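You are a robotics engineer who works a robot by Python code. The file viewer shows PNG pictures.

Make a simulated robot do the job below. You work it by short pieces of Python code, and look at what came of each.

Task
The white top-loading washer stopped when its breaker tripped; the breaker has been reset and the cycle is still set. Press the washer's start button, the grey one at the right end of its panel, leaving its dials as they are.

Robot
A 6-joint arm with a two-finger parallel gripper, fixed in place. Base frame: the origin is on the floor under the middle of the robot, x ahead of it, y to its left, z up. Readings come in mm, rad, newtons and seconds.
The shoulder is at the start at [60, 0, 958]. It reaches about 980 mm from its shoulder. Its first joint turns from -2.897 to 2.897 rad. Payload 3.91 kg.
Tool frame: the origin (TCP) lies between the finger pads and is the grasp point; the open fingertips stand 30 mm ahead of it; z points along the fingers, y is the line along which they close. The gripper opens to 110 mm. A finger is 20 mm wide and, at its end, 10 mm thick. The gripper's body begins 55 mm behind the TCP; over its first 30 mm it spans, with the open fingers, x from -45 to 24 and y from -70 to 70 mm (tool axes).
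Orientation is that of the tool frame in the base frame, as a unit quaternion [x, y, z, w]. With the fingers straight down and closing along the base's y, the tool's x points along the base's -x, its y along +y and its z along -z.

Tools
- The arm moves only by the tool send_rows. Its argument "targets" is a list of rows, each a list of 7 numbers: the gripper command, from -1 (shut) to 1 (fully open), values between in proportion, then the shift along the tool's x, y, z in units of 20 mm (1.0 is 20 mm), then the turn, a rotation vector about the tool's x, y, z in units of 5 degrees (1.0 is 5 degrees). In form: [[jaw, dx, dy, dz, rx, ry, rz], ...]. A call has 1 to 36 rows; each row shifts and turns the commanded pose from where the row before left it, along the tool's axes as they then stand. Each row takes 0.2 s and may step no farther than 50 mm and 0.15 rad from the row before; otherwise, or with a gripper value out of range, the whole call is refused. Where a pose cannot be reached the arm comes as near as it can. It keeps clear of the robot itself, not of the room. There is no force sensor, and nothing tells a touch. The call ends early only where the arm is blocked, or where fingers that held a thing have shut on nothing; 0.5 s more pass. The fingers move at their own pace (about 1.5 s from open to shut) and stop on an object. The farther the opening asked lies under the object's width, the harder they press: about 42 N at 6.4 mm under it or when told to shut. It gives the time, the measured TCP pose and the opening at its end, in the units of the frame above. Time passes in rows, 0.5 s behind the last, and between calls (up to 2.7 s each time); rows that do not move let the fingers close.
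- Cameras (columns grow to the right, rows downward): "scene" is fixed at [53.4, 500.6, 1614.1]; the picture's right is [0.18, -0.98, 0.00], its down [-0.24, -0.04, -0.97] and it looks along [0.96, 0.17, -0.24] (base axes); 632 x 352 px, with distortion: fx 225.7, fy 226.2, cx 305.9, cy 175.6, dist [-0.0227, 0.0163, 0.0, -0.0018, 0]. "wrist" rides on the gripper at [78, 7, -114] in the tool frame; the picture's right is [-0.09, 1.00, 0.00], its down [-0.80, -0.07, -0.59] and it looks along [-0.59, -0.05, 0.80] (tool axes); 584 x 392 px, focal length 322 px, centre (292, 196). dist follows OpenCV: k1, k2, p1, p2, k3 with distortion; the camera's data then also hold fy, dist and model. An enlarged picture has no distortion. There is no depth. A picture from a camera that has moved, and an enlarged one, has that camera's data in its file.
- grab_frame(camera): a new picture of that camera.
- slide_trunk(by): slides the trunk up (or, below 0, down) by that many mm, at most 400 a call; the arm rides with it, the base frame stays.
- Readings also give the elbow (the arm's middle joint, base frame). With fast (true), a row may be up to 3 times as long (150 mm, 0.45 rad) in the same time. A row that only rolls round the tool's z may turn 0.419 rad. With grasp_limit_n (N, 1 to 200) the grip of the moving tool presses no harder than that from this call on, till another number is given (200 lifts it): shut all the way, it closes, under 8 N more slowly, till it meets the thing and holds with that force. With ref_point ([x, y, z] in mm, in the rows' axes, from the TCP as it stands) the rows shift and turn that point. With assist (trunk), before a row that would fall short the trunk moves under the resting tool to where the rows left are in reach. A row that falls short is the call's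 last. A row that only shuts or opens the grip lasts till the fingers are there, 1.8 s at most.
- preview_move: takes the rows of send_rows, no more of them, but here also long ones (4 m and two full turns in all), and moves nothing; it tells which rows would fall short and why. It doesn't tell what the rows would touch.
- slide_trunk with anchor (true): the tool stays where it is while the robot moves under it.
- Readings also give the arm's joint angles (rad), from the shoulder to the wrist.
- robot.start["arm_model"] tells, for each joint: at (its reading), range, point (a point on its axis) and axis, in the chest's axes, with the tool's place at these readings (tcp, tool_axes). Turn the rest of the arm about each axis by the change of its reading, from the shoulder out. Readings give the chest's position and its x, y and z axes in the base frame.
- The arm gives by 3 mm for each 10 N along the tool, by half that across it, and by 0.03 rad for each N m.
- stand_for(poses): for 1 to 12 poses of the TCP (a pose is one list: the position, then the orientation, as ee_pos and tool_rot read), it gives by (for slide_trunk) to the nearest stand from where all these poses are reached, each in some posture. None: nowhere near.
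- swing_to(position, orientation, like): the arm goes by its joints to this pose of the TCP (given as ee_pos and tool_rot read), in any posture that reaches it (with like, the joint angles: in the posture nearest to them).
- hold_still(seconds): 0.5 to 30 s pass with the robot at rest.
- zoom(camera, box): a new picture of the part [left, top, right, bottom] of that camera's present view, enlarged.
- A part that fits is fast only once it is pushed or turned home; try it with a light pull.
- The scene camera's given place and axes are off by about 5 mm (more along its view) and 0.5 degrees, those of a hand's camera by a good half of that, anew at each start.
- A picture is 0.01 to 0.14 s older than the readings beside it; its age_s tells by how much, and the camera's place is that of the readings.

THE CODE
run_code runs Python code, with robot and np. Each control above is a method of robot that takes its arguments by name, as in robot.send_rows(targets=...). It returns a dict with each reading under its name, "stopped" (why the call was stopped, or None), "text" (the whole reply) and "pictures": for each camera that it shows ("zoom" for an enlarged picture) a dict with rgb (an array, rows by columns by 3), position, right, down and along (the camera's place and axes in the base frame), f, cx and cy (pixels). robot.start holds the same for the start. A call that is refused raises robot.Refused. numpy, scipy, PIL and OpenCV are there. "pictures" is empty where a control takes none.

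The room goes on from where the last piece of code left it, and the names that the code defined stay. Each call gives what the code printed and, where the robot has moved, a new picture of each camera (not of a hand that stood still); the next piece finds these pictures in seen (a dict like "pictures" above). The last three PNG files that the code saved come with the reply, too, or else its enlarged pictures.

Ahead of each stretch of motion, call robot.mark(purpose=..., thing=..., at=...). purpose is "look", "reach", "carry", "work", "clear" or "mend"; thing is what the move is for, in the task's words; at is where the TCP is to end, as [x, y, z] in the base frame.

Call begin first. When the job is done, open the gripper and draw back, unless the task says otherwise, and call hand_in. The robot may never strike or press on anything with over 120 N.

Request:
begin()

```text
The code runs in /workdir/runs/start0.
time_s: 0.0
ee_pos: [359.9, 359.5, 1318.0]
tool_rot: [0.001, 1.0, 0.0, 0.0]
grip_width: 109.9
joint angles: [-0.878, 0.278, 0.0, 0.866, 0.0, 1.998, 0.878]
elbow: [154.3, 111.1, 1332.8]
trunk travel left (down, up): [-383.0, 227.0]
chest position: [-0.6, 0.7, 961.1]
chest axes: [[1.0, -0.0002, -0.0005], [0.0002, 1.0, -0.0004], [0.0005, 0.0004, 1.0]]
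at 0 s; pictures: scene, wrist
```

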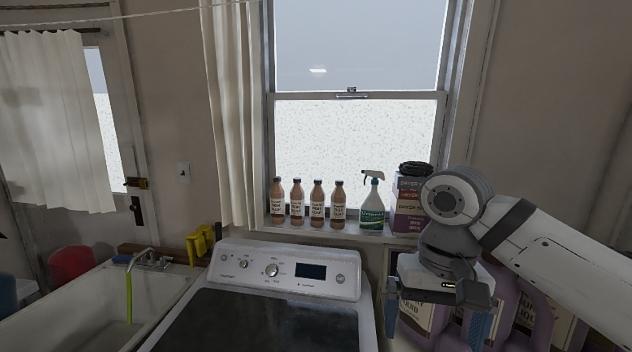

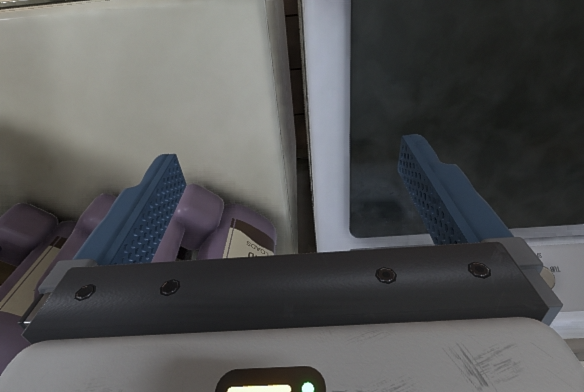

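```python
print(robot.start.keys())
print(robot.start['arm_model'])
for k,v in robot.start['pictures'].items():
    print(k,{a:b for a,b in v.items() if a!='rgb'})
z=robot.zoom(camera='scene',box=[195,225,385,331])
print({a:b for a,b in z['pictures']['zoom'].items() if a!='rgb'}, z['pictures']['zoom']['rgb'].shape)
z2=robot.zoom(camera='scene',box=[300,250,380,305])
print({a:b for a,b in z2['pictures']['zoom'].items() if a!='rgb'}, z2['pictures']['zoom']['rgb'].shape)
```

```text
dict_keys(['stopped', 'text', 'time_s', 'ee_pos', 'tool_rot', 'grip_width', 'joint angles', 'elbow', 'trunk travel left (down, up)', 'chest position', 'chest axes', 'pictures', 'arm_model'])
{'at': [-0.87755, 0.27733, 0.0, 0.86603, -0.00017, 1.9984, 0.87773], 'range': [[-2.86234, 2.86234], [-1.46608, 2.05949], [0.0, 0.0], [0.03491, 2.56563], [-2.86234, 2.86234], [-2.00713, 2.00713], [-3.00197, 3.00197]], 'point': [[59.6, -0.3, -162.7], [59.6, -0.4, -2.7], [80.5, 24.9, 112.7], [152.6, 111.7, 371.8], [211.4, 182.5, 455.3], [357.7, 358.6, 559.7], [357.7, 358.6, 489.7]], 'axis': [[0.0005, 0.0004, -1.0], [-0.7692, 0.6391, -0.0001], [0.0, 0.0, 0.0], [-0.7692, 0.6391, -0.0001], [0.5814, 0.6998, 0.4151], [-0.7691, 0.6391, -0.0002], [0.0005, 0.0003, -1.0]], 'slides': [False, False, False, False, False, False, False], 'tcp': [357.8, 358.6, 354.7], 'tool_axes': [[-1.0, 0.0002, -0.0005], [0.0002, 1.0, 0.0003], [0.0005, 0.0003, -1.0]]}
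scene {'position': array([  53.4,  500.6, 1614.1]), 'right': array([ 0.1752, -0.9845,  0.    ]), 'down': array([-0.2385, -0.0424, -0.9702]), 'along': array([ 0.9552,  0.17  , -0.2422]), 'f': 225.7, 'cx': 305.9, 'cy': 175.6, 'fy': 226.2, 'dist': array([-0.0227,  0.0163,  0.    , -0.0018,  0.    ]), 'model': 'radial', 'age_s': 0.041}
wrist {'position': array([ 280.2,  367.3, 1430.6]), 'right': array([ 8.90e-02,  9.96e-01, -4.00e-04]), 'down': array([ 0.8016, -0.0714,  0.5935]), 'along': array([ 0.5911, -0.0531, -0.8048]), 'f': 322.0, 'cx': 292.0, 'cy': 196.0, 'age_s': 0.044}
{'position': array([  53.4,  500.6, 1614.1]), 'right': array([ 0.1752, -0.9845,  0.    ]), 'down': array([-0.2385, -0.0424, -0.9702]), 'along': array([ 0.9552,  0.17  , -0.2422]), 'f': 739.3, 'cx': 367.0, 'cy': -161.6, 'age_s': 0.041} (351, 632, 3)
{'position': array([  53.4,  500.6, 1614.1]), 'right': array([ 0.1752, -0.9845,  0.    ]), 'down': array([-0.2385, -0.0424, -0.9702]), 'along': array([ 0.9552,  0.17  , -0.2422]), 'f': 1421.4, 'cx': 98.5, 'cy': -468.8, 'age_s': 0.041} (351, 632, 3)
at 0 s; pictures: 002_zoom.png, 003_zoom.png
```

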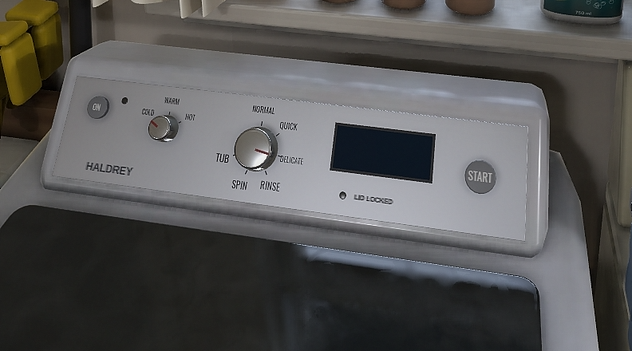

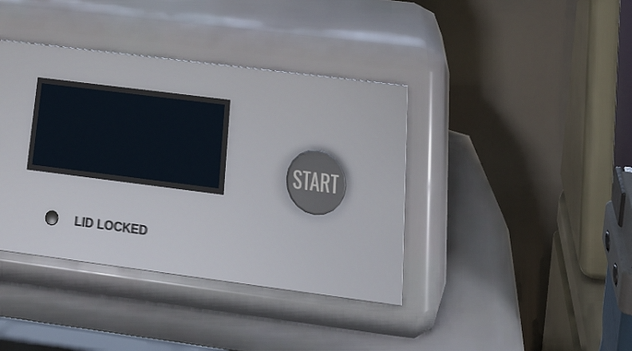

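```python
S1=z['pictures']['zoom']; S2=z2['pictures']['zoom']
w1=robot.zoom(camera='wrist',box=[484,225,584,325])['pictures']['zoom']
w2=robot.zoom(camera='wrist',box=[290,180,410,260])['pictures']['zoom']
s3=robot.zoom(camera='scene',box=[320,290,400,345])['pictures']['zoom']
for p in (w1,w2,s3): print({a:b for a,b in p.items() if a!='rgb'}, p['rgb'].shape)
```

```text
{'position': array([ 280.2,  367.3, 1430.6]), 'right': array([ 8.90e-02,  9.96e-01, -4.00e-04]), 'down': array([ 0.8016, -0.0714,  0.5935]), 'along': array([ 0.5911, -0.0531, -0.8048]), 'f': 1262.1, 'cx': -560.6, 'cy': -113.7, 'age_s': 0.044} (392, 584, 3)
{'position': array([ 280.2,  367.3, 1430.6]), 'right': array([ 8.90e-02,  9.96e-01, -4.00e-04]), 'down': array([ 0.8016, -0.0714,  0.5935]), 'along': array([ 0.5911, -0.0531, -0.8048]), 'f': 1566.9, 'cx': 9.7, 'cy': 79.2, 'age_s': 0.044} (392, 584, 3)
{'position': array([  53.4,  500.6, 1614.1]), 'right': array([ 0.1752, -0.9845,  0.    ]), 'down': array([-0.2385, -0.0424, -0.9702]), 'along': array([ 0.9552,  0.17  , -0.2422]), 'f': 1419.3, 'cx': -28.5, 'cy': -721.8, 'age_s': 0.041} (351, 632, 3)
at 0 s; pictures: 004_zoom.png, 005_zoom.png, 006_zoom.png
```

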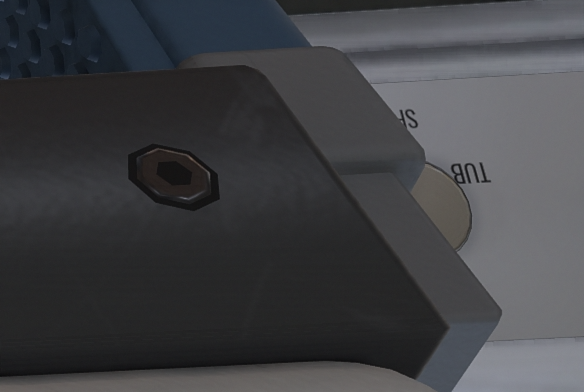

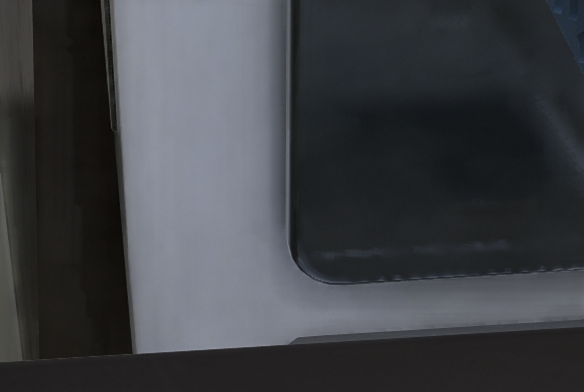

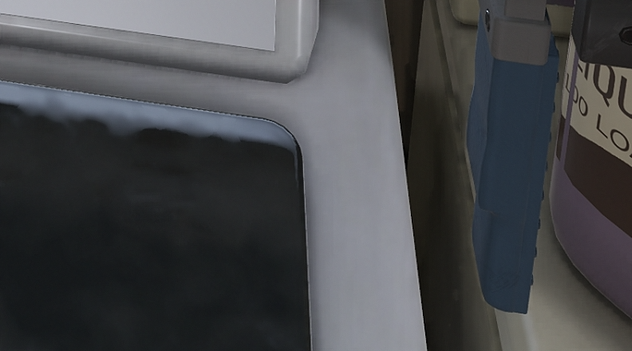

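```python
def ray(p,u,v):
    d=p['right']*(u-p['cx'])/p['f']+p['down']*(v-p['cy'])/p['f']+p['along']
    return np.array(p['position'],float),d/np.linalg.norm(d)
def tri(*rs):
    A=np.zeros((3,3));b=np.zeros(3)
    for o,d in rs:
        M=np.eye(3)-np.outer(d,d);A+=M;b+=M@o
    x=np.linalg.solve(A,b)
    return x,[round(float(np.linalg.norm(np.cross(x-o,d))),1) for o,d in rs]
def proj(p,x):
    d=np.array(x)-p['position'];zz=d@p['along']
    return p['cx']+p['f']*(d@p['right'])/zz,p['cy']+p['f']*(d@p['down'])/zz
print('TUB',tri(ray(S1,222.5,158),ray(w1,470,173)))
print('S of spin',tri(ray(S1,233.5,184.5),ray(w1,412,118)))
print('lid corner',tri(ray(s3,293,133),ray(w2,302,272)))
s4=robot.zoom(camera='scene',box=[240,250,310,295])['pictures']['zoom']
s5=robot.zoom(camera='scene',box=[200,240,270,285])['pictures']['zoom']
print(ray(S2,316,182))
```

```text
TUB (array([ 772.60349617,  802.25635211, 1036.35732982]), [3.2, 3.2])
S of spin (array([ 757.84755852,  784.29615224, 1014.17506877]), [3.3, 3.3])
lid corner (array([703.41817189, 441.38856214, 987.45475384]), [3.3, 3.3])
(array([  53.4,  500.6, 1614.1]), array([ 7.86040290e-01, -5.36461514e-05, -6.18175266e-01]))
at 0 s; pictures: 007_zoom.png, 008_zoom.png
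```

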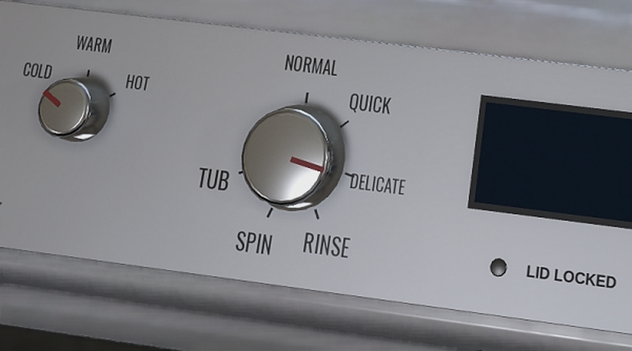

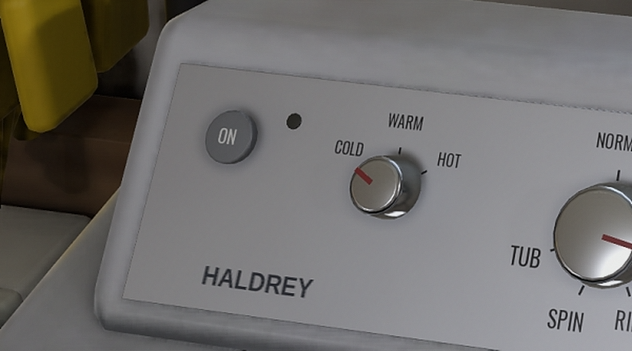

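```python
TL=ray(s5,180,63)[1];BL=ray(s5,124,298)[1];TR=ray(S2,408,85)[1];BR=ray(S2,402,305)[1]
un=lambda v:np.array(v,float)/np.linalg.norm(v)
h=un(np.cross(np.cross(TL,TR),np.cross(BL,BR)));v=un(np.cross(np.cross(TL,BL),np.cross(TR,BR)))
print(h,v,h@v)
n=un(np.cross(h,v)); n*=np.sign(n[2]); print(n)
P0=np.array([772.6,802.3,1036.4])
def onpl(r,P0,n):
    o,d=r;return o+d*((P0-o)@n)/(d@n)
C=S1['position']
for d in (TL,TR,BR,BL): print(onpl((C,d),P0,n))
B=onpl(ray(S2,316,182),P0,n);print('B',B)
print(onpl(ray(S2,286,182),P0,n)-onpl(ray(S2,347,182),P0,n))
print(onpl(ray(S2,316,150),P0,n)-onpl(ray(S2,316,215),P0,n))
```

```text
[8.48292441e-03 9.99963954e-01 3.62137920e-04] [-0.58303143  0.00527985 -0.81243244] 3.963725580390761e-05
[-0.81240507  0.00668067  0.5830552 ]
[ 814.96214646 1011.40929877 1093.02968635]
[ 810.19470166  449.42469042 1092.82616307]
[742.63354997 450.03651483 998.68223099]
[ 747.40099478 1012.02112318  998.88575426]
B [ 776.56059342  500.5506453  1045.37598127]
[-2.06338348 35.00286343 -3.27609735]
[20.12897211  1.60544873 28.02848411]
at 0 s; pictures: none, as the robot has not moved
```

```python
s6=robot.zoom(camera='scene',box=[370,200,632,352])['pictures']['zoom']
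w3=robot.zoom(camera='wrist',box=[0,140,310,350])['pictures']['zoom']
from scipy.spatial.transform import Rotation as R
zt=-n; yt=un(h-zt*(h@zt)); xt=np.cross(yt,zt)
Rt=R.from_matrix(np.c_[xt,yt,zt]); q=Rt.as_quat(); print(q)
print(robot.stand_for(poses=[list(B+n*110)+list(q),list(B+n*20)+list(q)])['text'])
```

```text
[ 0.00385624  0.88967001 -0.00177553  0.45658432]
by: 200.0
at 0 s; pictures: scene, wrist, 009_zoom.png, 010_zoom.png
```

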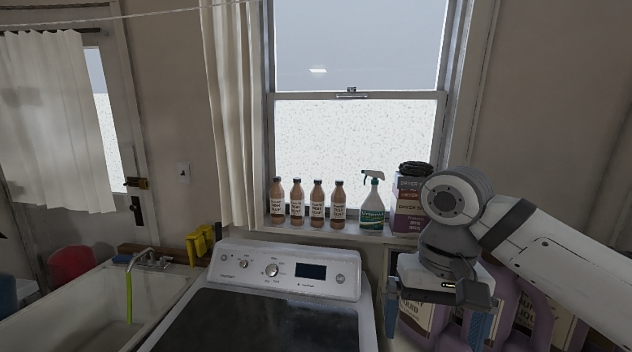

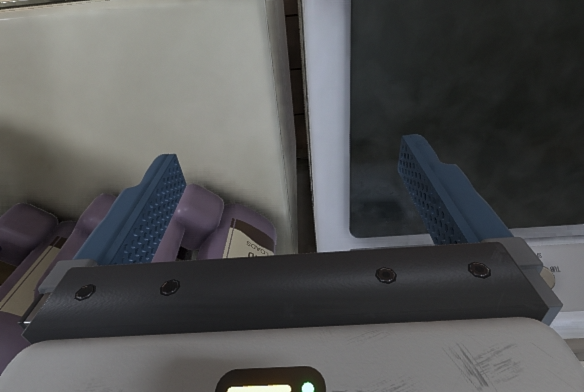

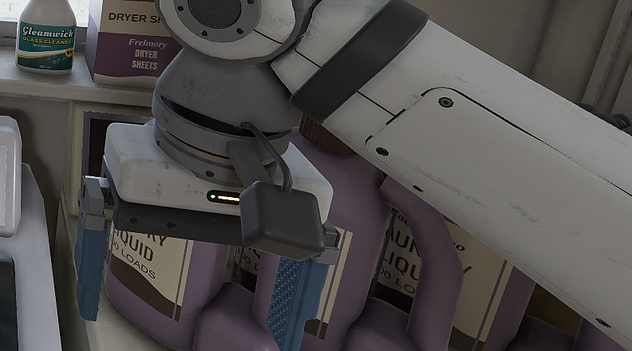

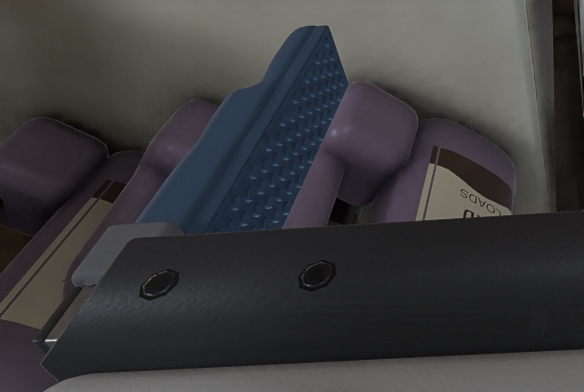

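```python
print('LOADS',tri(ray(s6,143,271),ray(w3,482,197)))
for uv in [(440,118),(515,165),(360,85),(415,115),(200,100),(45,118)]:
    print(uv,[onpl(ray(w3,*uv),np.array([0,0,zz]),np.array([0,0,1.])).round() for zz in (970,1070)])
am=robot.start['arm_model']
from scipy.optimize import least_squares
def fk(qj):
    T=np.eye(4);pts=[]
    for i in range(7):
        p=np.array(am['point'][i]);a=np.array(am['axis'][i])
        pts.append(T[:3,:3]@p+T[:3,3])
        Rm=R.from_rotvec(a*(qj[i]-am['at'][i])).as_matrix()
        M=np.eye(4);M[:3,:3]=Rm;M[:3,3]=p-Rm@p;T=T@M
    return T[:3,:3]@np.array(am['tcp'])+T[:3,3],T[:3,:3]@np.array(am['tool_axes']).T,pts
def ik(P,Rr,chest,q0=None):
    idx=[0,1,3,4,5,6];q0=np.array(am['at'] if q0 is None else q0,float)
    def full(x):
        qq=np.zeros(7);qq[idx]=x;return qq
    def f(x):
        p,Rm,_=fk(full(x));return np.r_[p+chest-P,300*R.from_matrix(Rm@Rr.as_matrix().T).as_rotvec()]
    rg=np.array(am['range'])[idx]
    s=least_squares(f,q0[idx],bounds=(rg[:,0],rg[:,1]));return full(s.x),np.linalg.norm(s.fun)
ch=np.array(robot.start['chest position'])
for dz in (0,50,100,150,200):
    for dd in (110,20):
        qq,e=ik(B+n*dd,Rt,ch+[0,0,dz]);print(dz,dd,qq.round(2),round(e,1),[(p+ch+[0,0,dz]).round() for p in np.array(fk(qq)[2])[[3,5]]])
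```

```text
LOADS (array([ 680.69321342,  269.27095161, 1017.97266545]), [5.4, 5.4])
(440, 118) [array([626., 234., 970.]), array([ 551.,  263., 1070.])]
(515, 165) [array([693., 299., 970.]), array([ 603.,  314., 1070.])]
(360, 85) [array([581., 167., 970.]), array([ 516.,  211., 1070.])]
(415, 115) [array([620., 211., 970.]), array([ 546.,  245., 1070.])]
(200, 100) [array([584.,  12., 970.]), array([ 518.,   89., 1070.])]
(45, 118) [array([ 592., -147.,  970.]), array([ 524.,  -35., 1070.])]
0 110 [-0.83  0.79  0.    0.84 -0.83  0.95  1.14] 0.0 [array([ 269.,  229., 1213.]), array([ 521.,  503., 1229.])]
0 20 [-0.75  1.04  0.    0.5  -0.75  0.97  1.  ] 0.0 [array([ 325.,  250., 1127.]), array([ 594.,  502., 1177.])]
50 110 [-0.83  0.79  0.    0.97 -0.91  0.87  1.26] 0.0 [array([ 270.,  230., 1262.]), array([ 521.,  503., 1229.])]
50 20 [-0.75  1.03  0.    0.67 -0.84  0.86  1.13] 0.0 [array([ 323.,  248., 1184.]), array([ 594.,  502., 1177.])]
100 110 [-0.83  0.82  0.    1.06 -0.99  0.8   1.39] 0.0 [array([ 274.,  235., 1304.]), array([ 521.,  503., 1229.])]
100 20 [-0.75  1.04  0.    0.76 -0.92  0.78  1.26] 0.0 [array([ 325.,  250., 1227.]), array([ 594.,  502., 1177.])]
150 110 [-0.83  0.86  0.    1.12 -1.08  0.75  1.52] 0.0 [array([ 281.,  242., 1341.]), array([ 521.,  503., 1229.])]
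150 20 [-0.75  1.09  0.    0.82 -1.    0.73  1.37] 0.0 [array([ 330.,  254., 1262.]), array([ 594.,  502., 1177.])]
200 110 [-0.83  0.91  0.    1.16 -1.18  0.71  1.64] 0.0 [array([ 289.,  250., 1373.]), array([ 521.,  503., 1229.])]
200 20 [-0.75  1.14  0.    0.84 -1.08  0.69  1.48] 0.0 [array([ 336.,  260., 1291.]), array([ 594.,  502., 1177.])]
at 0 s; pictures: none, as the robot has not moved
```

```python
def rows_for(p0,R0,poses,jaws):
    rows=[];p=np.array(p0,float);Rc=R0
    for (P,Rn),j in zip(poses,jaws):
        d=Rc.inv().apply(P-p)/20;r=np.degrees((Rc.inv()*Rn).as_rotvec())/5
        rows.append([float(j)]+d.tolist()+r.tolist());p=np.array(P);Rc=Rn
    return rows
def line(p0,R0,p1,R1,N,ease=True):
    rv=(R0.inv()*R1).as_rotvec();out=[]
    for i in range(1,N+1):
        t=i/N
        s=0.5*t+0.5*(3*t*t-2*t**3) if ease else t
        out.append((np.array(p0)+(np.array(p1)-p0)*s,R0*R.from_rotvec(rv*s)))
    return out
p0=np.array(robot.start['ee_pos']);R0=R.from_quat(robot.start['tool_rot'])
pre=B+n*105
ps=line(p0,R0,pre,Rt,16)
rows=rows_for(p0,R0,ps,[-1]*16)
ps2=ps+line(pre,Rt,B+n*20,Rt,5)
print(robot.preview_move(targets=rows_for(p0,R0,ps2,[-1]*21))['text'])
qq=None
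for P,Rn in ps2:
    qq,e=ik(P,Rn,ch,qq);print(P.round(),qq.round(2),round(e,1),[(p+ch).round() for p in np.array(fk(qq)[2])[[3,5]]],(P+Rn.apply([78,7,-114])).round())
```

```text
every row is in reach
[ 372.  365. 1310.] [-0.87  0.3   0.    0.85 -0.03  1.97  0.86] 0.0 [array([ 158.,  118., 1330.]), array([ 365.,  365., 1515.])] [ 290.  372. 1421.]
[ 388.  371. 1300.] [-0.87  0.31  0.    0.87 -0.06  1.91  0.85] 0.0 [array([ 161.,  121., 1328.]), array([ 371.,  372., 1505.])] [ 301.  379. 1408.]
[ 406.  379. 1288.] [-0.87  0.33  0.    0.88 -0.11  1.85  0.84] 0.0 [array([ 164.,  125., 1325.]), array([ 379.,  380., 1492.])] [ 314.  387. 1391.]
[ 427.  388. 1275.] [-0.87  0.34  0.    0.9  -0.15  1.77  0.83] 0.0 [array([ 169.,  130., 1322.]), array([ 388.,  389., 1476.])] [ 329.  396. 1372.]
[ 450.  398. 1260.] [-0.87  0.37  0.    0.92 -0.2   1.68  0.83] 0.0 [array([ 174.,  136., 1319.]), array([ 398.,  398., 1459.])] [ 346.  406. 1351.]
[ 474.  409. 1245.] [-0.86  0.39  0.    0.94 -0.25  1.6   0.83] 0.0 [array([ 181.,  143., 1314.]), array([ 408.,  409., 1439.])] [ 364.  416. 1328.]
[ 500.  419. 1229.] [-0.86  0.42  0.    0.95 -0.3   1.5   0.84] 0.0 [array([ 188.,  150., 1308.]), array([ 420.,  420., 1418.])] [ 384.  427. 1303.]
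[ 526.  430. 1212.] [-0.86  0.46  0.    0.96 -0.36  1.41  0.86] 0.0 [array([ 196.,  159., 1301.]), array([ 432.,  431., 1395.])] [ 404.  438. 1278.]
[ 551.  441. 1196.] [-0.85  0.49  0.    0.97 -0.42  1.32  0.89] 0.0 [array([ 205.,  168., 1293.]), array([ 445.,  442., 1371.])] [ 425.  449. 1252.]
[ 577.  452. 1180.] [-0.85  0.54  0.    0.97 -0.48  1.24  0.92] 0.0 [array([ 215.,  178., 1283.]), array([ 458.,  453., 1346.])] [ 447.  460. 1227.]
[ 601.  463. 1164.] [-0.84  0.58  0.    0.96 -0.55  1.17  0.96] 0.0 [array([ 226.,  188., 1272.]), array([ 471.,  464., 1322.])] [ 468.  471. 1202.]
[ 624.  472. 1150.] [-0.84  0.63  0.    0.94 -0.61  1.1   1.  ] 0.0 [array([ 236.,  198., 1260.]), array([ 483.,  474., 1299.])] [ 489.  480. 1179.]
[ 645.  481. 1136.] [-0.84  0.68  0.    0.92 -0.68  1.05  1.04] 0.0 [array([ 247.,  208., 1247.]), array([ 496.,  483., 1277.])] [ 508.  489. 1158.]
[ 663.  489. 1124.] [-0.83  0.72  0.    0.89 -0.74  1.01  1.08] 0.0 [array([ 257.,  217., 1233.]), array([ 507.,  491., 1257.])] [ 526.  497. 1138.]
[ 679.  496. 1114.] [-0.83  0.77  0.    0.86 -0.79  0.97  1.11] 0.0 [array([ 265.,  224., 1221.]), array([ 517.,  497., 1240.])] [ 541.  504. 1122.]
[ 691.  501. 1107.] [-0.82  0.8   0.    0.83 -0.83  0.95  1.13] 0.0 [array([ 272.,  230., 1210.]), array([ 525.,  503., 1226.])] [ 553.  509. 1110.]
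[ 702.  501. 1099.] [-0.81  0.83  0.    0.79 -0.82  0.95  1.12] 0.0 [array([ 280.,  233., 1201.]), array([ 535.,  503., 1219.])] [ 564.  509. 1102.]
[ 717.  501. 1088.] [-0.8   0.88  0.    0.74 -0.81  0.94  1.1 ] 0.0 [array([ 291.,  237., 1185.]), array([ 551.,  502., 1207.])] [ 579.  509. 1091.]
[ 734.  501. 1076.] [-0.78  0.93  0.    0.66 -0.79  0.94  1.06] 0.0 [array([ 304.,  242., 1166.]), array([ 568.,  502., 1195.])] [ 596.  509. 1079.]
[ 750.  501. 1065.] [-0.76  0.99  0.    0.57 -0.77  0.95  1.03] 0.0 [array([ 316.,  246., 1145.]), array([ 583.,  502., 1184.])] [ 612.  509. 1068.]
[ 760.  501. 1057.] [-0.75  1.04  0.    0.5  -0.75  0.97  1.  ] 0.0 [array([ 325.,  250., 1127.]), array([ 594.,  502., 1177.])] [ 622.  509. 1060.]
at 0 s; pictures: scene, wrist
```

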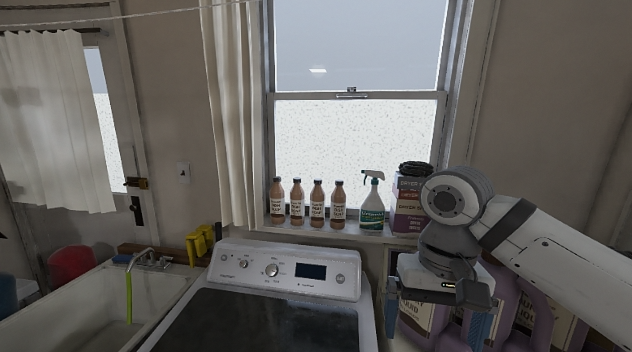

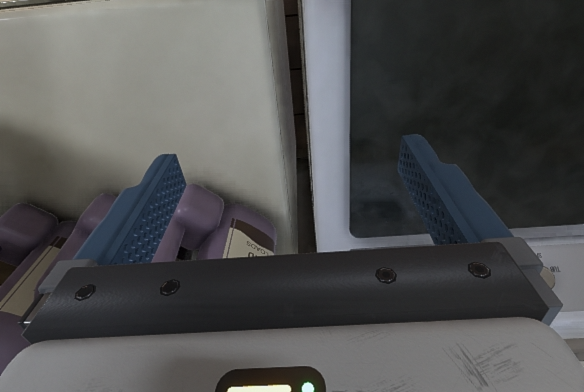

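```python
robot.mark(purpose='reach',thing="the washer's start button",at=pre.round(1).tolist())
r=robot.send_rows(targets=rows)
print(r['text'])
```

```text
time_s: 4.3
ee_pos: [689.3, 501.5, 1104.7]
tool_rot: [0.003, 0.89, -0.004, 0.456]
grip_width: 0.1
joint angles: [-0.827, 0.792, 0.0, 0.853, -0.84, 0.946, 1.15]
elbow: [270.7, 225.5, 1212.4]
joints allow a turn about the tool's z of: [1.745, -4.014]
trunk travel left (down, up): [-383.0, 227.0]
chest position: [-0.1, 0.7, 961.1]
chest axes: [[1.0, 0.0, -0.0009], [0.0, 1.0, -0.0003], [0.0009, 0.0003, 1.0]]
at 4 s; pictures: scene, wrist
```

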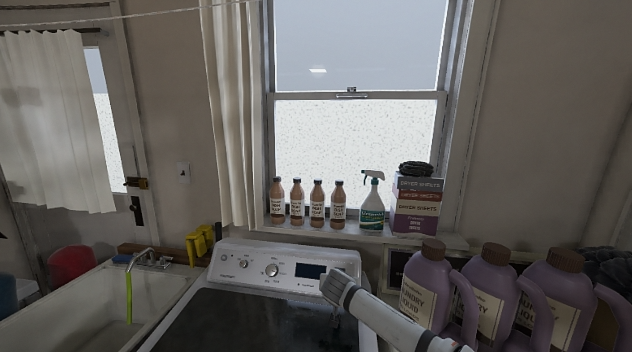

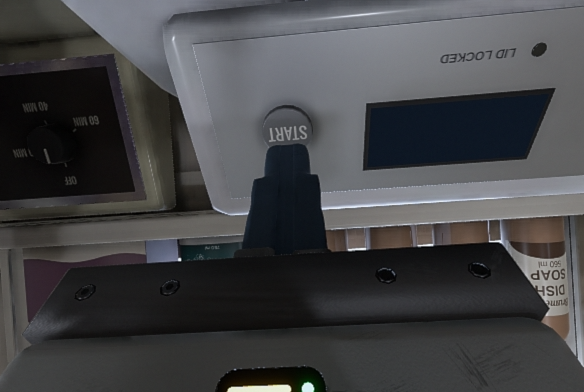

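```python
W=seen['wrist'];print({a:b for a,b in W.items() if a!='rgb'})
w4=robot.zoom(camera='wrist',box=[238,95,338,162])['pictures']['zoom']
w5=robot.zoom(camera='wrist',box=[350,25,584,182])['pictures']['zoom']
w6=robot.zoom(camera='wrist',box=[150,0,450,220])['pictures']['zoom']
print(proj(W,B),proj(w4,B))
```

```text
{'position': array([ 551.2,  509.5, 1106.9]), 'right': array([0.0613, 0.9958, 0.0682]), 'down': array([-0.0143, -0.0675,  0.9976]), 'along': array([ 0.998 , -0.0622,  0.0102]), 'f': 322.0, 'cx': 292.0, 'cy': 196.0, 'age_s': 0.052}
(np.float64(293.0123753689432), np.float64(104.35054625605537)) (np.float64(321.3117062305089), np.float64(55.018422749257525))
at 4 s; pictures: 017_zoom.png, 018_zoom.png, 019_zoom.png
```

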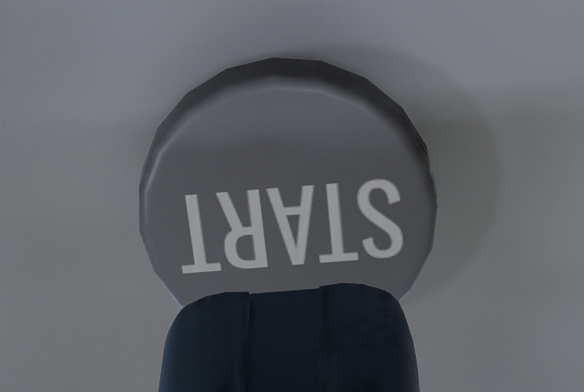

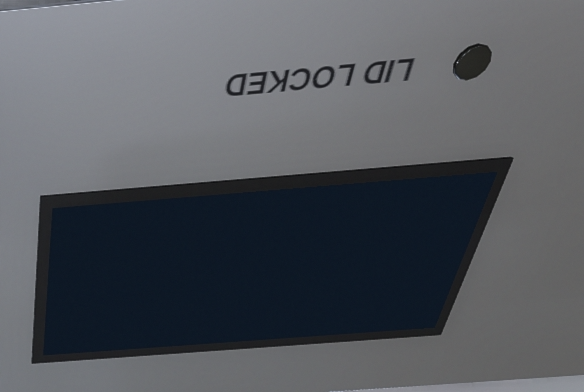

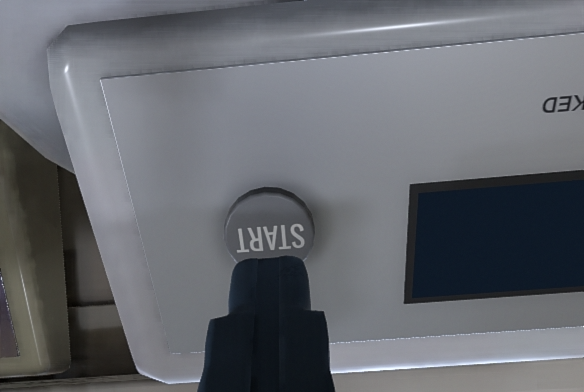

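```python
pairs={'START':((S2,316,182.5),(w4,292,226)),
'dispTL':((S2,37,77),(w5,441,334)),'dispTR':((S2,230.5,99.5),(w5,32,363)),'dispBR':((S2,224,194.5),(w5,41,196)),'dispBL':((S2,26.5,169.5),(w5,513,156.5)),
'led':((S2,52,217.5),(w5,472,62)),'panBR':((S2,402,305),(w6,101,78)),'panTR':((S2,408,85),(w6,170,353))}
X={}
for k,(a,b) in pairs.items():
    X[k],e=tri(ray(*a),ray(*b));print(k,X[k].round(1),e,round((X[k]-P0)@n,1))
pe=np.array(r['ee_pos']);Re=R.from_quat(r['tool_rot'])
print(Re.inv().apply(X['START']-pe))
# finger tip edge
for uv in [(285,289),(180,305),(400,298)]:
    o,d=ray(w4,*uv);o=Re.inv().apply(o-pe);d=Re.inv().apply(d)
    print(o.round(1),[(o+d*(zz-o[2])/d[2]).round(1) for zz in (28,30,33)])
```

```text
START [ 742.   499.2 1072. ] [1.4, 1.4] 43.5
dispTL [ 785.1  664.6 1092.3] [4.5, 4.5] 21.6
dispTR [ 777.   548.6 1094.4] [2.9, 2.9] 28.6
dispBR [ 744.4  548.3 1056.5] [3.2, 3.2] 33.0
dispBL [ 756.2  665.3 1051.2] [4.7, 4.7] 21.0
led [ 742.5  647.4 1032.2] [4.7, 4.7] 20.9
panBR [ 712.1  453.3 1027.2] [1.3, 1.3] 41.5
panTR [ 787.7  450.3 1108. ] [0.7, 0.7] 27.1
[-4.24889247 -1.72851844 61.94954658]
[  78.9    6.7 -113.4] [array([ 6.3, -2.3, 28. ]), array([ 5.3, -2.5, 30. ]), array([ 3.8, -2.7, 33. ])]
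[  78.9    6.7 -113.4] [array([  5.6, -11.3,  28. ]), array([  4.6, -11.5,  30. ]), array([  3.1, -11.9,  33. ])]
[  78.9    6.7 -113.4] [array([ 4.6,  7.2, 28. ]), array([ 3.6,  7.2, 30. ]), array([ 2. ,  7.2, 33. ])]
at 4 s; pictures: none, as the robot has not moved
```

```python
from PIL import Image
w7=robot.zoom(camera='wrist',box=[0,40,210,220])['pictures']['zoom']
w8=robot.zoom(camera='wrist',box=[434,200,584,300])['pictures']['zoom']
s7=robot.zoom(camera='scene',box=[260,170,390,242])['pictures']['zoom']
```

```text
at 4 s; pictures: 020_zoom.png, 021_zoom.png, 022_zoom.png
```

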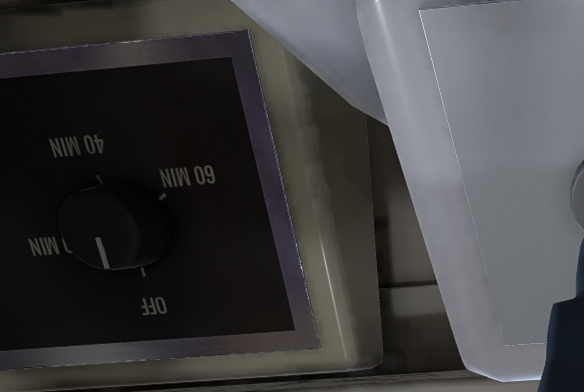

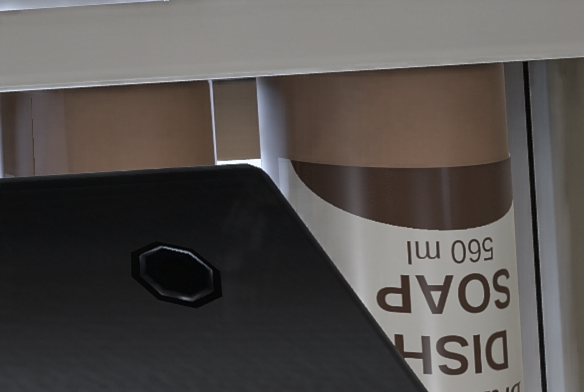

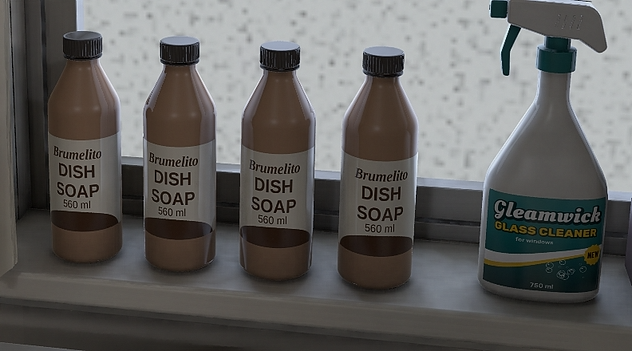

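```python
s8=robot.zoom(camera='scene',box=[295,255,435,335])['pictures']['zoom']
w9=robot.zoom(camera='wrist',box=[180,120,400,268])['pictures']['zoom']
```

```text
at 4 s; pictures: 023_zoom.png, 024_zoom.png
```

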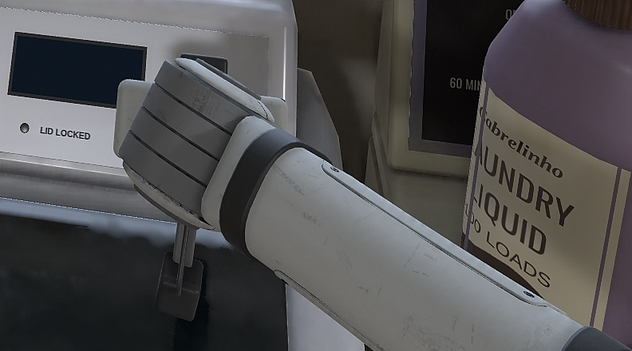

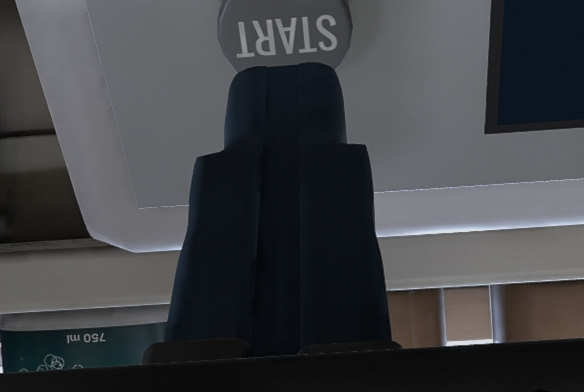

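```python
s9=robot.zoom(camera='scene',box=[375,240,445,300])['pictures']['zoom']
R0m=R.from_quat(robot.start['tool_rot'])
obs={k:[('s',)+a,('w1',)+b] for k,(a,b) in pairs.items()}
obs['TUB']=[('s',s4,214,179),('w0',w1,470,173)]
obs['Sspin']=[('s',s4,241,241.5),('w0',w1,412,118)]
obs['lid']=[('s',s3,293,133),('w0',w2,302,272)]
obs['LOADS']=[('s',s6,143,271),('w0',w3,482,197)]
obs['750']=[('s',s7,541,286),('w1',w9,87,338)]
obs['560']=[('s',s7,77,205),('w1',w8,450,251)]
obs['dryBL']=[('s',s8,408,150),('w1',w7,248,30)]
obs['60']=[('s',s8,455.5,82),('w1',w7,205,175)]
obs['panTL']=[('s',s5,180,63)];obs['panBL']=[('s',s5,124,298)]
obs['Ltxt']=[('s',S2,111,226),('w1',w5,320,77)]
planar=['dispTL','dispTR','dispBR','dispBL','panBR','panTR','panTL','panBL','TUB','Sspin','Ltxt']
keys=list(obs)
def cam(kind,p,x):
    if kind=='s':
        dp=x[0:3];dR=R.from_rotvec(x[3:6])
    else:
        Rr={'w0':R0m,'w1':Re}.get(kind,Re);dp=Rr.apply(x[6:9]);dR=R.from_rotvec(Rr.apply(x[9:12]))
    c=dict(p);c['position']=p['position']+dp
    for a in('right','down','along'):c[a]=dR.apply(p[a])
    return c
def res(x,show=False):
    out=[x[0:3]@S1['right']/4,x[0:3]@S1['down']/4,x[0:3]@S1['along']/8]+list(x[3:6]/0.007)+list(x[6:9]/2.5)+list(x[9:12]/0.005)
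    nn=un([-np.cos(x[12]),x[13],np.sin(x[12])]);Pp={}
    for i,k in enumerate(keys):
        P=x[15+3*i:18+3*i];Pp[k]=P
        for kind,p,u,v in obs[k]:
            a,b=proj(cam(kind,p,x),P);sg=p['f']*(0.0008 if kind=='s' else 0.002)*(3 if k in('lid','LOADS','560','750') else 1)
            out+=[(a-u)/sg,(b-v)/sg]
            if show:print(k,kind,round(a-u,1),round(b-v,1),P.round(1),round((P-B)@nn-x[14],1))
        if k in planar: out.append(((P-B)@nn-x[14])/(1.0 if 'disp' in k else 0.3))
    out+=[(Pp['panTL'][2]-Pp['panTR'][2])/1,(Pp['panBL'][2]-Pp['panBR'][2])/1]
    return np.array(out)
x0=np.r_[np.zeros(12),0.62,0,20]
for k in keys:
    rs=[ray(*o[1:]) for o in obs[k]]
    x0=np.r_[x0,tri(*rs)[0] if len(rs)>1 else onpl(rs[0],P0,n)]
sol=least_squares(res,x0,x_scale='jac');x=sol.x
print(sol.cost,x[:3],np.degrees(x[3:6]),x[6:9],np.degrees(x[9:12]),np.degrees(x[12]),x[13:15]);res(x,True)
cov=np.linalg.inv(sol.jac.T@sol.jac)
Bs=x[15:18];M=Re.inv().as_matrix()
print(Bs,M@(Bs-pe),np.sqrt(np.diag(M@cov[15:18,15:18]@M.T)))
```

```text
3.3349659708044066 [ 5.69576536 -0.8803527  -0.54524602] [-0.16649945 -0.25811338 -0.04693343] [ 0.69164083  0.6068573  -1.03137261] [-0.00779236 -0.03179546 -0.11923645] 37.341014800063135 [4.88010035e-03 2.00255337e+01]
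START s -0.1 -0.0 [ 757.7  497.5 1068.9] 9.2
START w1 -0.3 -0.0 [ 757.7  497.5 1068.9] 9.2
dispTL s 0.1 -0.3 [ 789.2  664.4 1094. ] 0.2
dispTL w1 0.0 -0.3 [ 789.2  664.4 1094. ] 0.2
dispTR s 0.1 -0.4 [ 788.4  548.7 1094.1] 0.3
dispTR w1 0.0 -0.5 [ 788.4  548.7 1094.1] 0.3
dispBR s 0.1 -0.1 [ 757.9  548.7 1053.6] 0.1
dispBR w1 0.1 -0.1 [ 757.9  548.7 1053.6] 0.1
dispBL s 0.2 0.0 [ 758.6  664.1 1053.3] -0.1
dispBL w1 0.1 0.0 [ 758.6  664.1 1053.3] -0.1
led s 0.0 -0.0 [ 744.9  646.2 1034.4] -0.9
led w1 0.0 -0.0 [ 744.9  646.2 1034.4] -0.9
panBR s -0.2 0.6 [ 730.8  448.4 1018.8] -0.0
panBR w1 -0.0 0.5 [ 730.8  448.4 1018.8] -0.0
panTR s 0.3 0.6 [ 799.2  447.5 1108.4] -0.0
panTR w1 0.3 0.6 [ 799.2  447.5 1108.4] -0.0
TUB s -0.1 0.2 [ 758.5  790.5 1052.4] 0.0
TUB w0 -0.1 0.8 [ 758.5  790.5 1052.4] 0.0
Sspin s -0.1 0.2 [ 742.9  771.9 1032. ] 0.0
Sspin w0 -0.2 0.7 [ 742.9  771.9 1032. ] 0.0
lid s -0.0 -0.1 [ 685.1  439.9 1011.3] 31.7
lid w0 -0.2 -0.7 [ 685.1  439.9 1011.3] 31.7
LOADS s -0.2 -0.6 [ 652.1  277.5 1049.6] 80.4
LOADS w0 -1.9 -4.4 [ 652.1  277.5 1049.6] 80.4
750 s -0.2 -0.1 [ 960.7  377.2 1171.4] -90.6
750 w1 -0.5 -0.1 [ 960.7  377.2 1171.4] -90.6
560 s 0.0 -0.0 [ 959.4  793.6 1215. ] -61.1
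560 w1 0.0 -0.0 [ 959.4  793.6 1215. ] -61.1
dryBL s -0.1 -0.2 [886.5 308.1 945.1] -169.2
dryBL w1 -0.3 -0.3 [886.5 308.1 945.1] -169.2
60 s 0.1 0.1 [ 905.9  267.7 1009.4] -145.8
60 w1 0.2 0.2 [ 905.9  267.7 1009.4] -145.8
panTL s -0.0 0.1 [ 802.6  994.5 1108.5] -0.0
panBL s -0.0 0.2 [ 734.4  992.8 1019.1] -0.0
Ltxt s -0.1 -0.6 [ 744.   611.7 1034.9] 0.0
Ltxt w1 -0.1 -0.5 [ 744.   611.7 1034.9] 0.0
[ 757.72293823  497.53799837 1068.85195461] [-10.87873452  -3.18970744  76.51115731] [2.38446855 2.47158322 3.08495089]
at 4 s; pictures: 025_zoom.png
```

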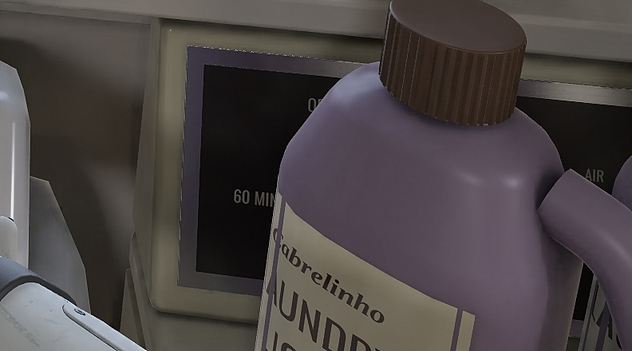

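```python
W0=robot.start['pictures']['wrist']
im=Image.fromarray(W0['rgb'])
a=im.crop((140,135,210,205)).resize((560,560),Image.BICUBIC);b=im.crop((380,120,450,190)).resize((560,560),Image.BICUBIC)
o=Image.new('RGB',(1120,560));o.paste(a,(0,0));o.paste(b,(560,0));o=o.point(lambda v:min(255,int(v*1.8)));o.save('tips.png')
for p,uv,yy in [(w3,(328,26),-55),(w3,(349,84),-55),(W0,(176,154),-55),(W0,(401,137),55),(W0,(398,168),55)]:
    o_,d=ray(p,*uv);o_=R0.inv().apply(o_-p0);d=R0.inv().apply(d)
    print(o_.round(1),(o_+d*(yy-o_[1])/d[1]).round(1))
```

```text
[  79.7    7.6 -112.6] [  8.9 -55.   24.6]
[  79.7    7.6 -112.6] [ -9.8 -55.   25.3]
[  79.7    7.6 -112.6] [  8.7 -55.   25. ]
[  79.7    7.6 -112.6] [ 4.4 55.  32.6]
[  79.7    7.6 -112.6] [-12.6  55.   31.2]
at 4 s; pictures: tips.png
```

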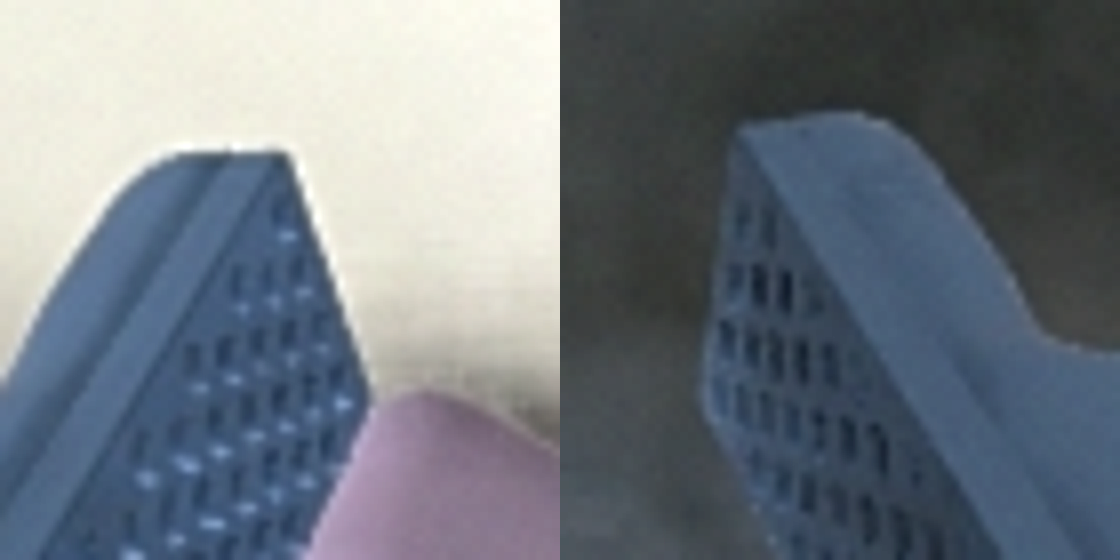

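```python
dzs=[8,11,11,9,6,5,4,3,1.5];fr=[.25,.33,.28,.14,0,0,0,0,0]
lat=np.array([-8.5,-1.7])
rows=[[-1,lat[0]*f/20,lat[1]*f/20,d/20,0,0,0] for d,f in zip(dzs,fr)]
end=pe+Re.apply([*lat,sum(dzs)])
print(end)
robot.mark(purpose='work',thing="the washer's start button",at=end.round(1).tolist())
r2=robot.send_rows(targets=[[float(a) for a in w] for w in rows])
print(r2['text']);print(Re.inv().apply(np.array(r2['ee_pos'])-pe))
wa=robot.zoom(camera='wrist',box=[200,110,380,230])['pictures']['zoom']
sa=robot.zoom(camera='scene',box=[195,225,385,331])['pictures']['zoom']
```

```text
[ 741.72885174  499.20916304 1077.43541544]
time_s: 6.3
ee_pos: [740.2, 499.6, 1079.1]
tool_rot: [0.003, 0.89, -0.003, 0.455]
grip_width: 0.1
joint angles: [-0.773, 0.948, 0.0, 0.627, -0.775, 0.956, 1.04]
elbow: [307.4, 242.5, 1159.0]
joints allow a turn about the tool's z of: [1.92, -4.014]
trunk travel left (down, up): [-383.0, 227.0]
chest position: [-0.5, 0.7, 961.1]
chest axes: [[1.0, 0.0001, -0.0005], [-0.0001, 1.0, -0.0004], [0.0005, 0.0004, 1.0]]
[-8.9573499  -1.33022016 56.28300274]
at 6 s; pictures: scene, wrist, 027_zoom.png, 028_zoom.png
```

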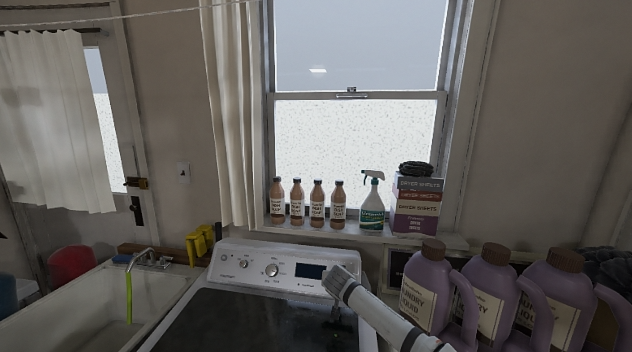

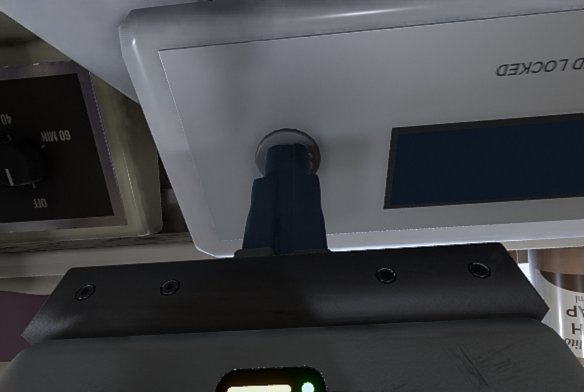

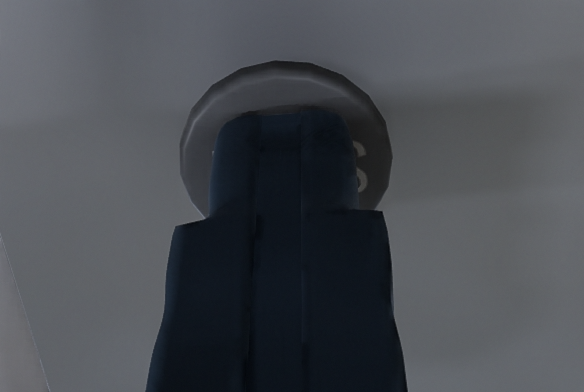

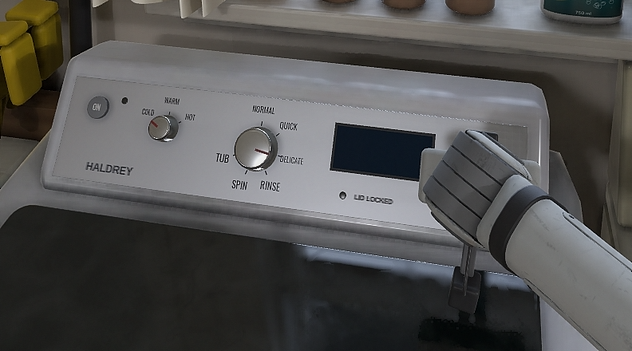

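```python
wb=robot.zoom(camera='wrist',box=[238,115,338,182])['pictures']['zoom']
wc=robot.zoom(camera='wrist',box=[370,40,584,220])['pictures']['zoom']
o=Image.new('RGB',(1168,392));o.paste(Image.fromarray(w4['rgb']),(0,0));o.paste(Image.fromarray(wb['rgb']),(584,0));o.point(lambda v:min(255,int(v*2))).save('cmp.png')
Image.fromarray(wc['rgb']).save('wc.png')
sb=robot.zoom(camera='scene',box=[205,240,365,305])['pictures']['zoom'];Image.fromarray(sb['rgb']).save('sb.png')
print(w4['rgb'][50:110,270:290].mean((1,2)).round())
print(wb['rgb'][70:130,270:290].mean((1,2)).round())
print(wb['position'],Re.inv().apply(wb['position']-w4['position']))
```

```text
[100.  97.  93.  89.  85.  83.  81.  73.  46.  38.  39.  39.  38.  39.
  39.  38.  38.  39.  39.  39.  38.  38.  39.  39.  43.  48.  52.  56.
  63.  66.  70.  73.  76.  80.  84.  87.  91.  95.  97.  97.  95.  93.
  92.  92.  92.  92.  92.  92.  92.  91.  92.  92.  92.  92.  92.  92.
  92.  92.  92.  92.]
[93. 93. 92. 92. 92. 92. 94. 85. 41. 32. 35. 36. 35. 35. 36. 36. 36. 36.
 37. 39. 42. 46. 48. 51. 55. 58. 60. 61. 63. 67. 71. 71. 74. 75. 77. 80.
 84. 85. 84. 83. 81. 78. 75. 73. 73. 72. 72. 71. 71. 71. 71. 71. 70. 70.
 70. 70. 70. 70. 70. 70.]
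[ 601.2  507.6 1081.4] [-8.51279352 -1.33874724 55.49414476]
at 6 s; pictures: cmp.png, wc.png, sb.png
```

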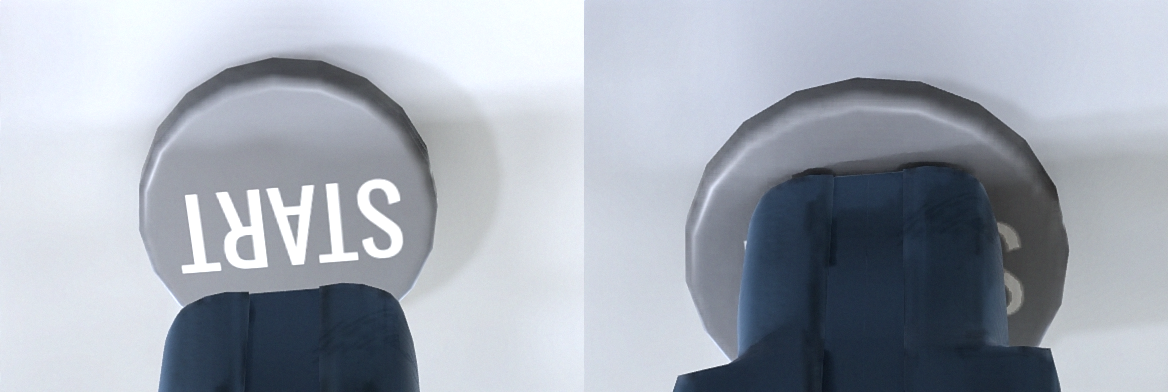

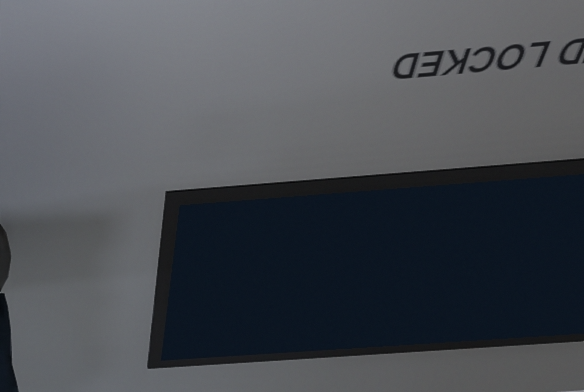

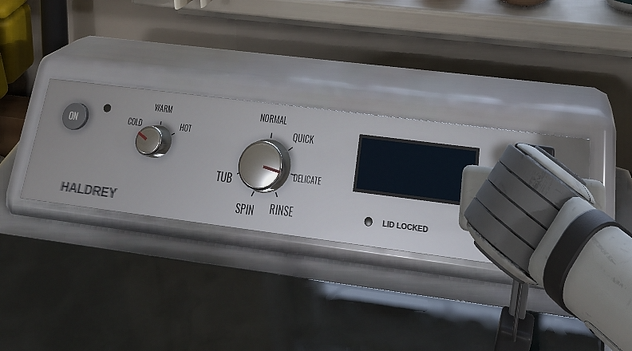

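```python
robot.mark(purpose='work',thing="the washer's start button",at=(np.array(r2['ee_pos'])+Re.apply([0,0,2])).round(1).tolist())
r3=robot.send_rows(targets=[[-1,0,0,0.1,0,0,0],[-1,0,0,0.1,0,0,0]])
print(r3['text']);print(Re.inv().apply(np.array(r3['ee_pos'])-pe))
wd=robot.zoom(camera='wrist',box=[238,115,338,182])['pictures']['zoom']
o=Image.new('RGB',(1168,392));o.paste(Image.fromarray(wb['rgb']),(0,0));o.paste(Image.fromarray(wd['rgb']),(584,0));o.point(lambda v:min(255,int(v*2))).save('cmp.png')
sb=robot.zoom(camera='scene',box=[205,240,365,305])['pictures']['zoom'];Image.fromarray(sb['rgb']).save('sb.png')
print(wd['rgb'][60:130,270:290].mean((1,2)).round())
print(wd['position'],Re.inv().apply(wd['position']-w4['position']))
```

```text
time_s: 6.9
ee_pos: [740.4, 499.6, 1079.0]
tool_rot: [0.002, 0.891, -0.003, 0.455]
grip_width: 0.1
joint angles: [-0.771, 0.956, 0.0, 0.611, -0.768, 0.962, 1.03]
elbow: [309.2, 241.5, 1156.3]
joints allow a turn about the tool's z of: [1.92, -4.014]
trunk travel left (down, up): [-383.0, 227.0]
chest position: [-0.5, -0.9, 960.5]
chest axes: [[1.0, 0.0001, 0.0008], [-0.0001, 1.0, -0.0001], [-0.0008, 0.0001, 1.0]]
[-8.99301153 -1.32798429 56.50373617]
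[96. 96. 96. 96. 96. 96. 96. 96. 96. 95. 96. 95. 95. 95. 94. 94. 95. 98.
 67. 36. 35. 37. 36. 37. 37. 37. 37. 38. 38. 39. 42. 45. 49. 52. 55. 58.
 61. 62. 65. 68. 72. 72. 76. 77. 78. 81. 85. 87. 88. 87. 86. 82. 79. 76.
 76. 75. 74. 74. 73. 74. 74. 73. 73. 72. 72. 72. 72. 72. 73. 72.]
[ 602.9  508.3 1082.7] [-10.55979015  -0.62920242  56.10761924]
at 7 s; pictures: scene, wrist, cmp.png, sb.png
```

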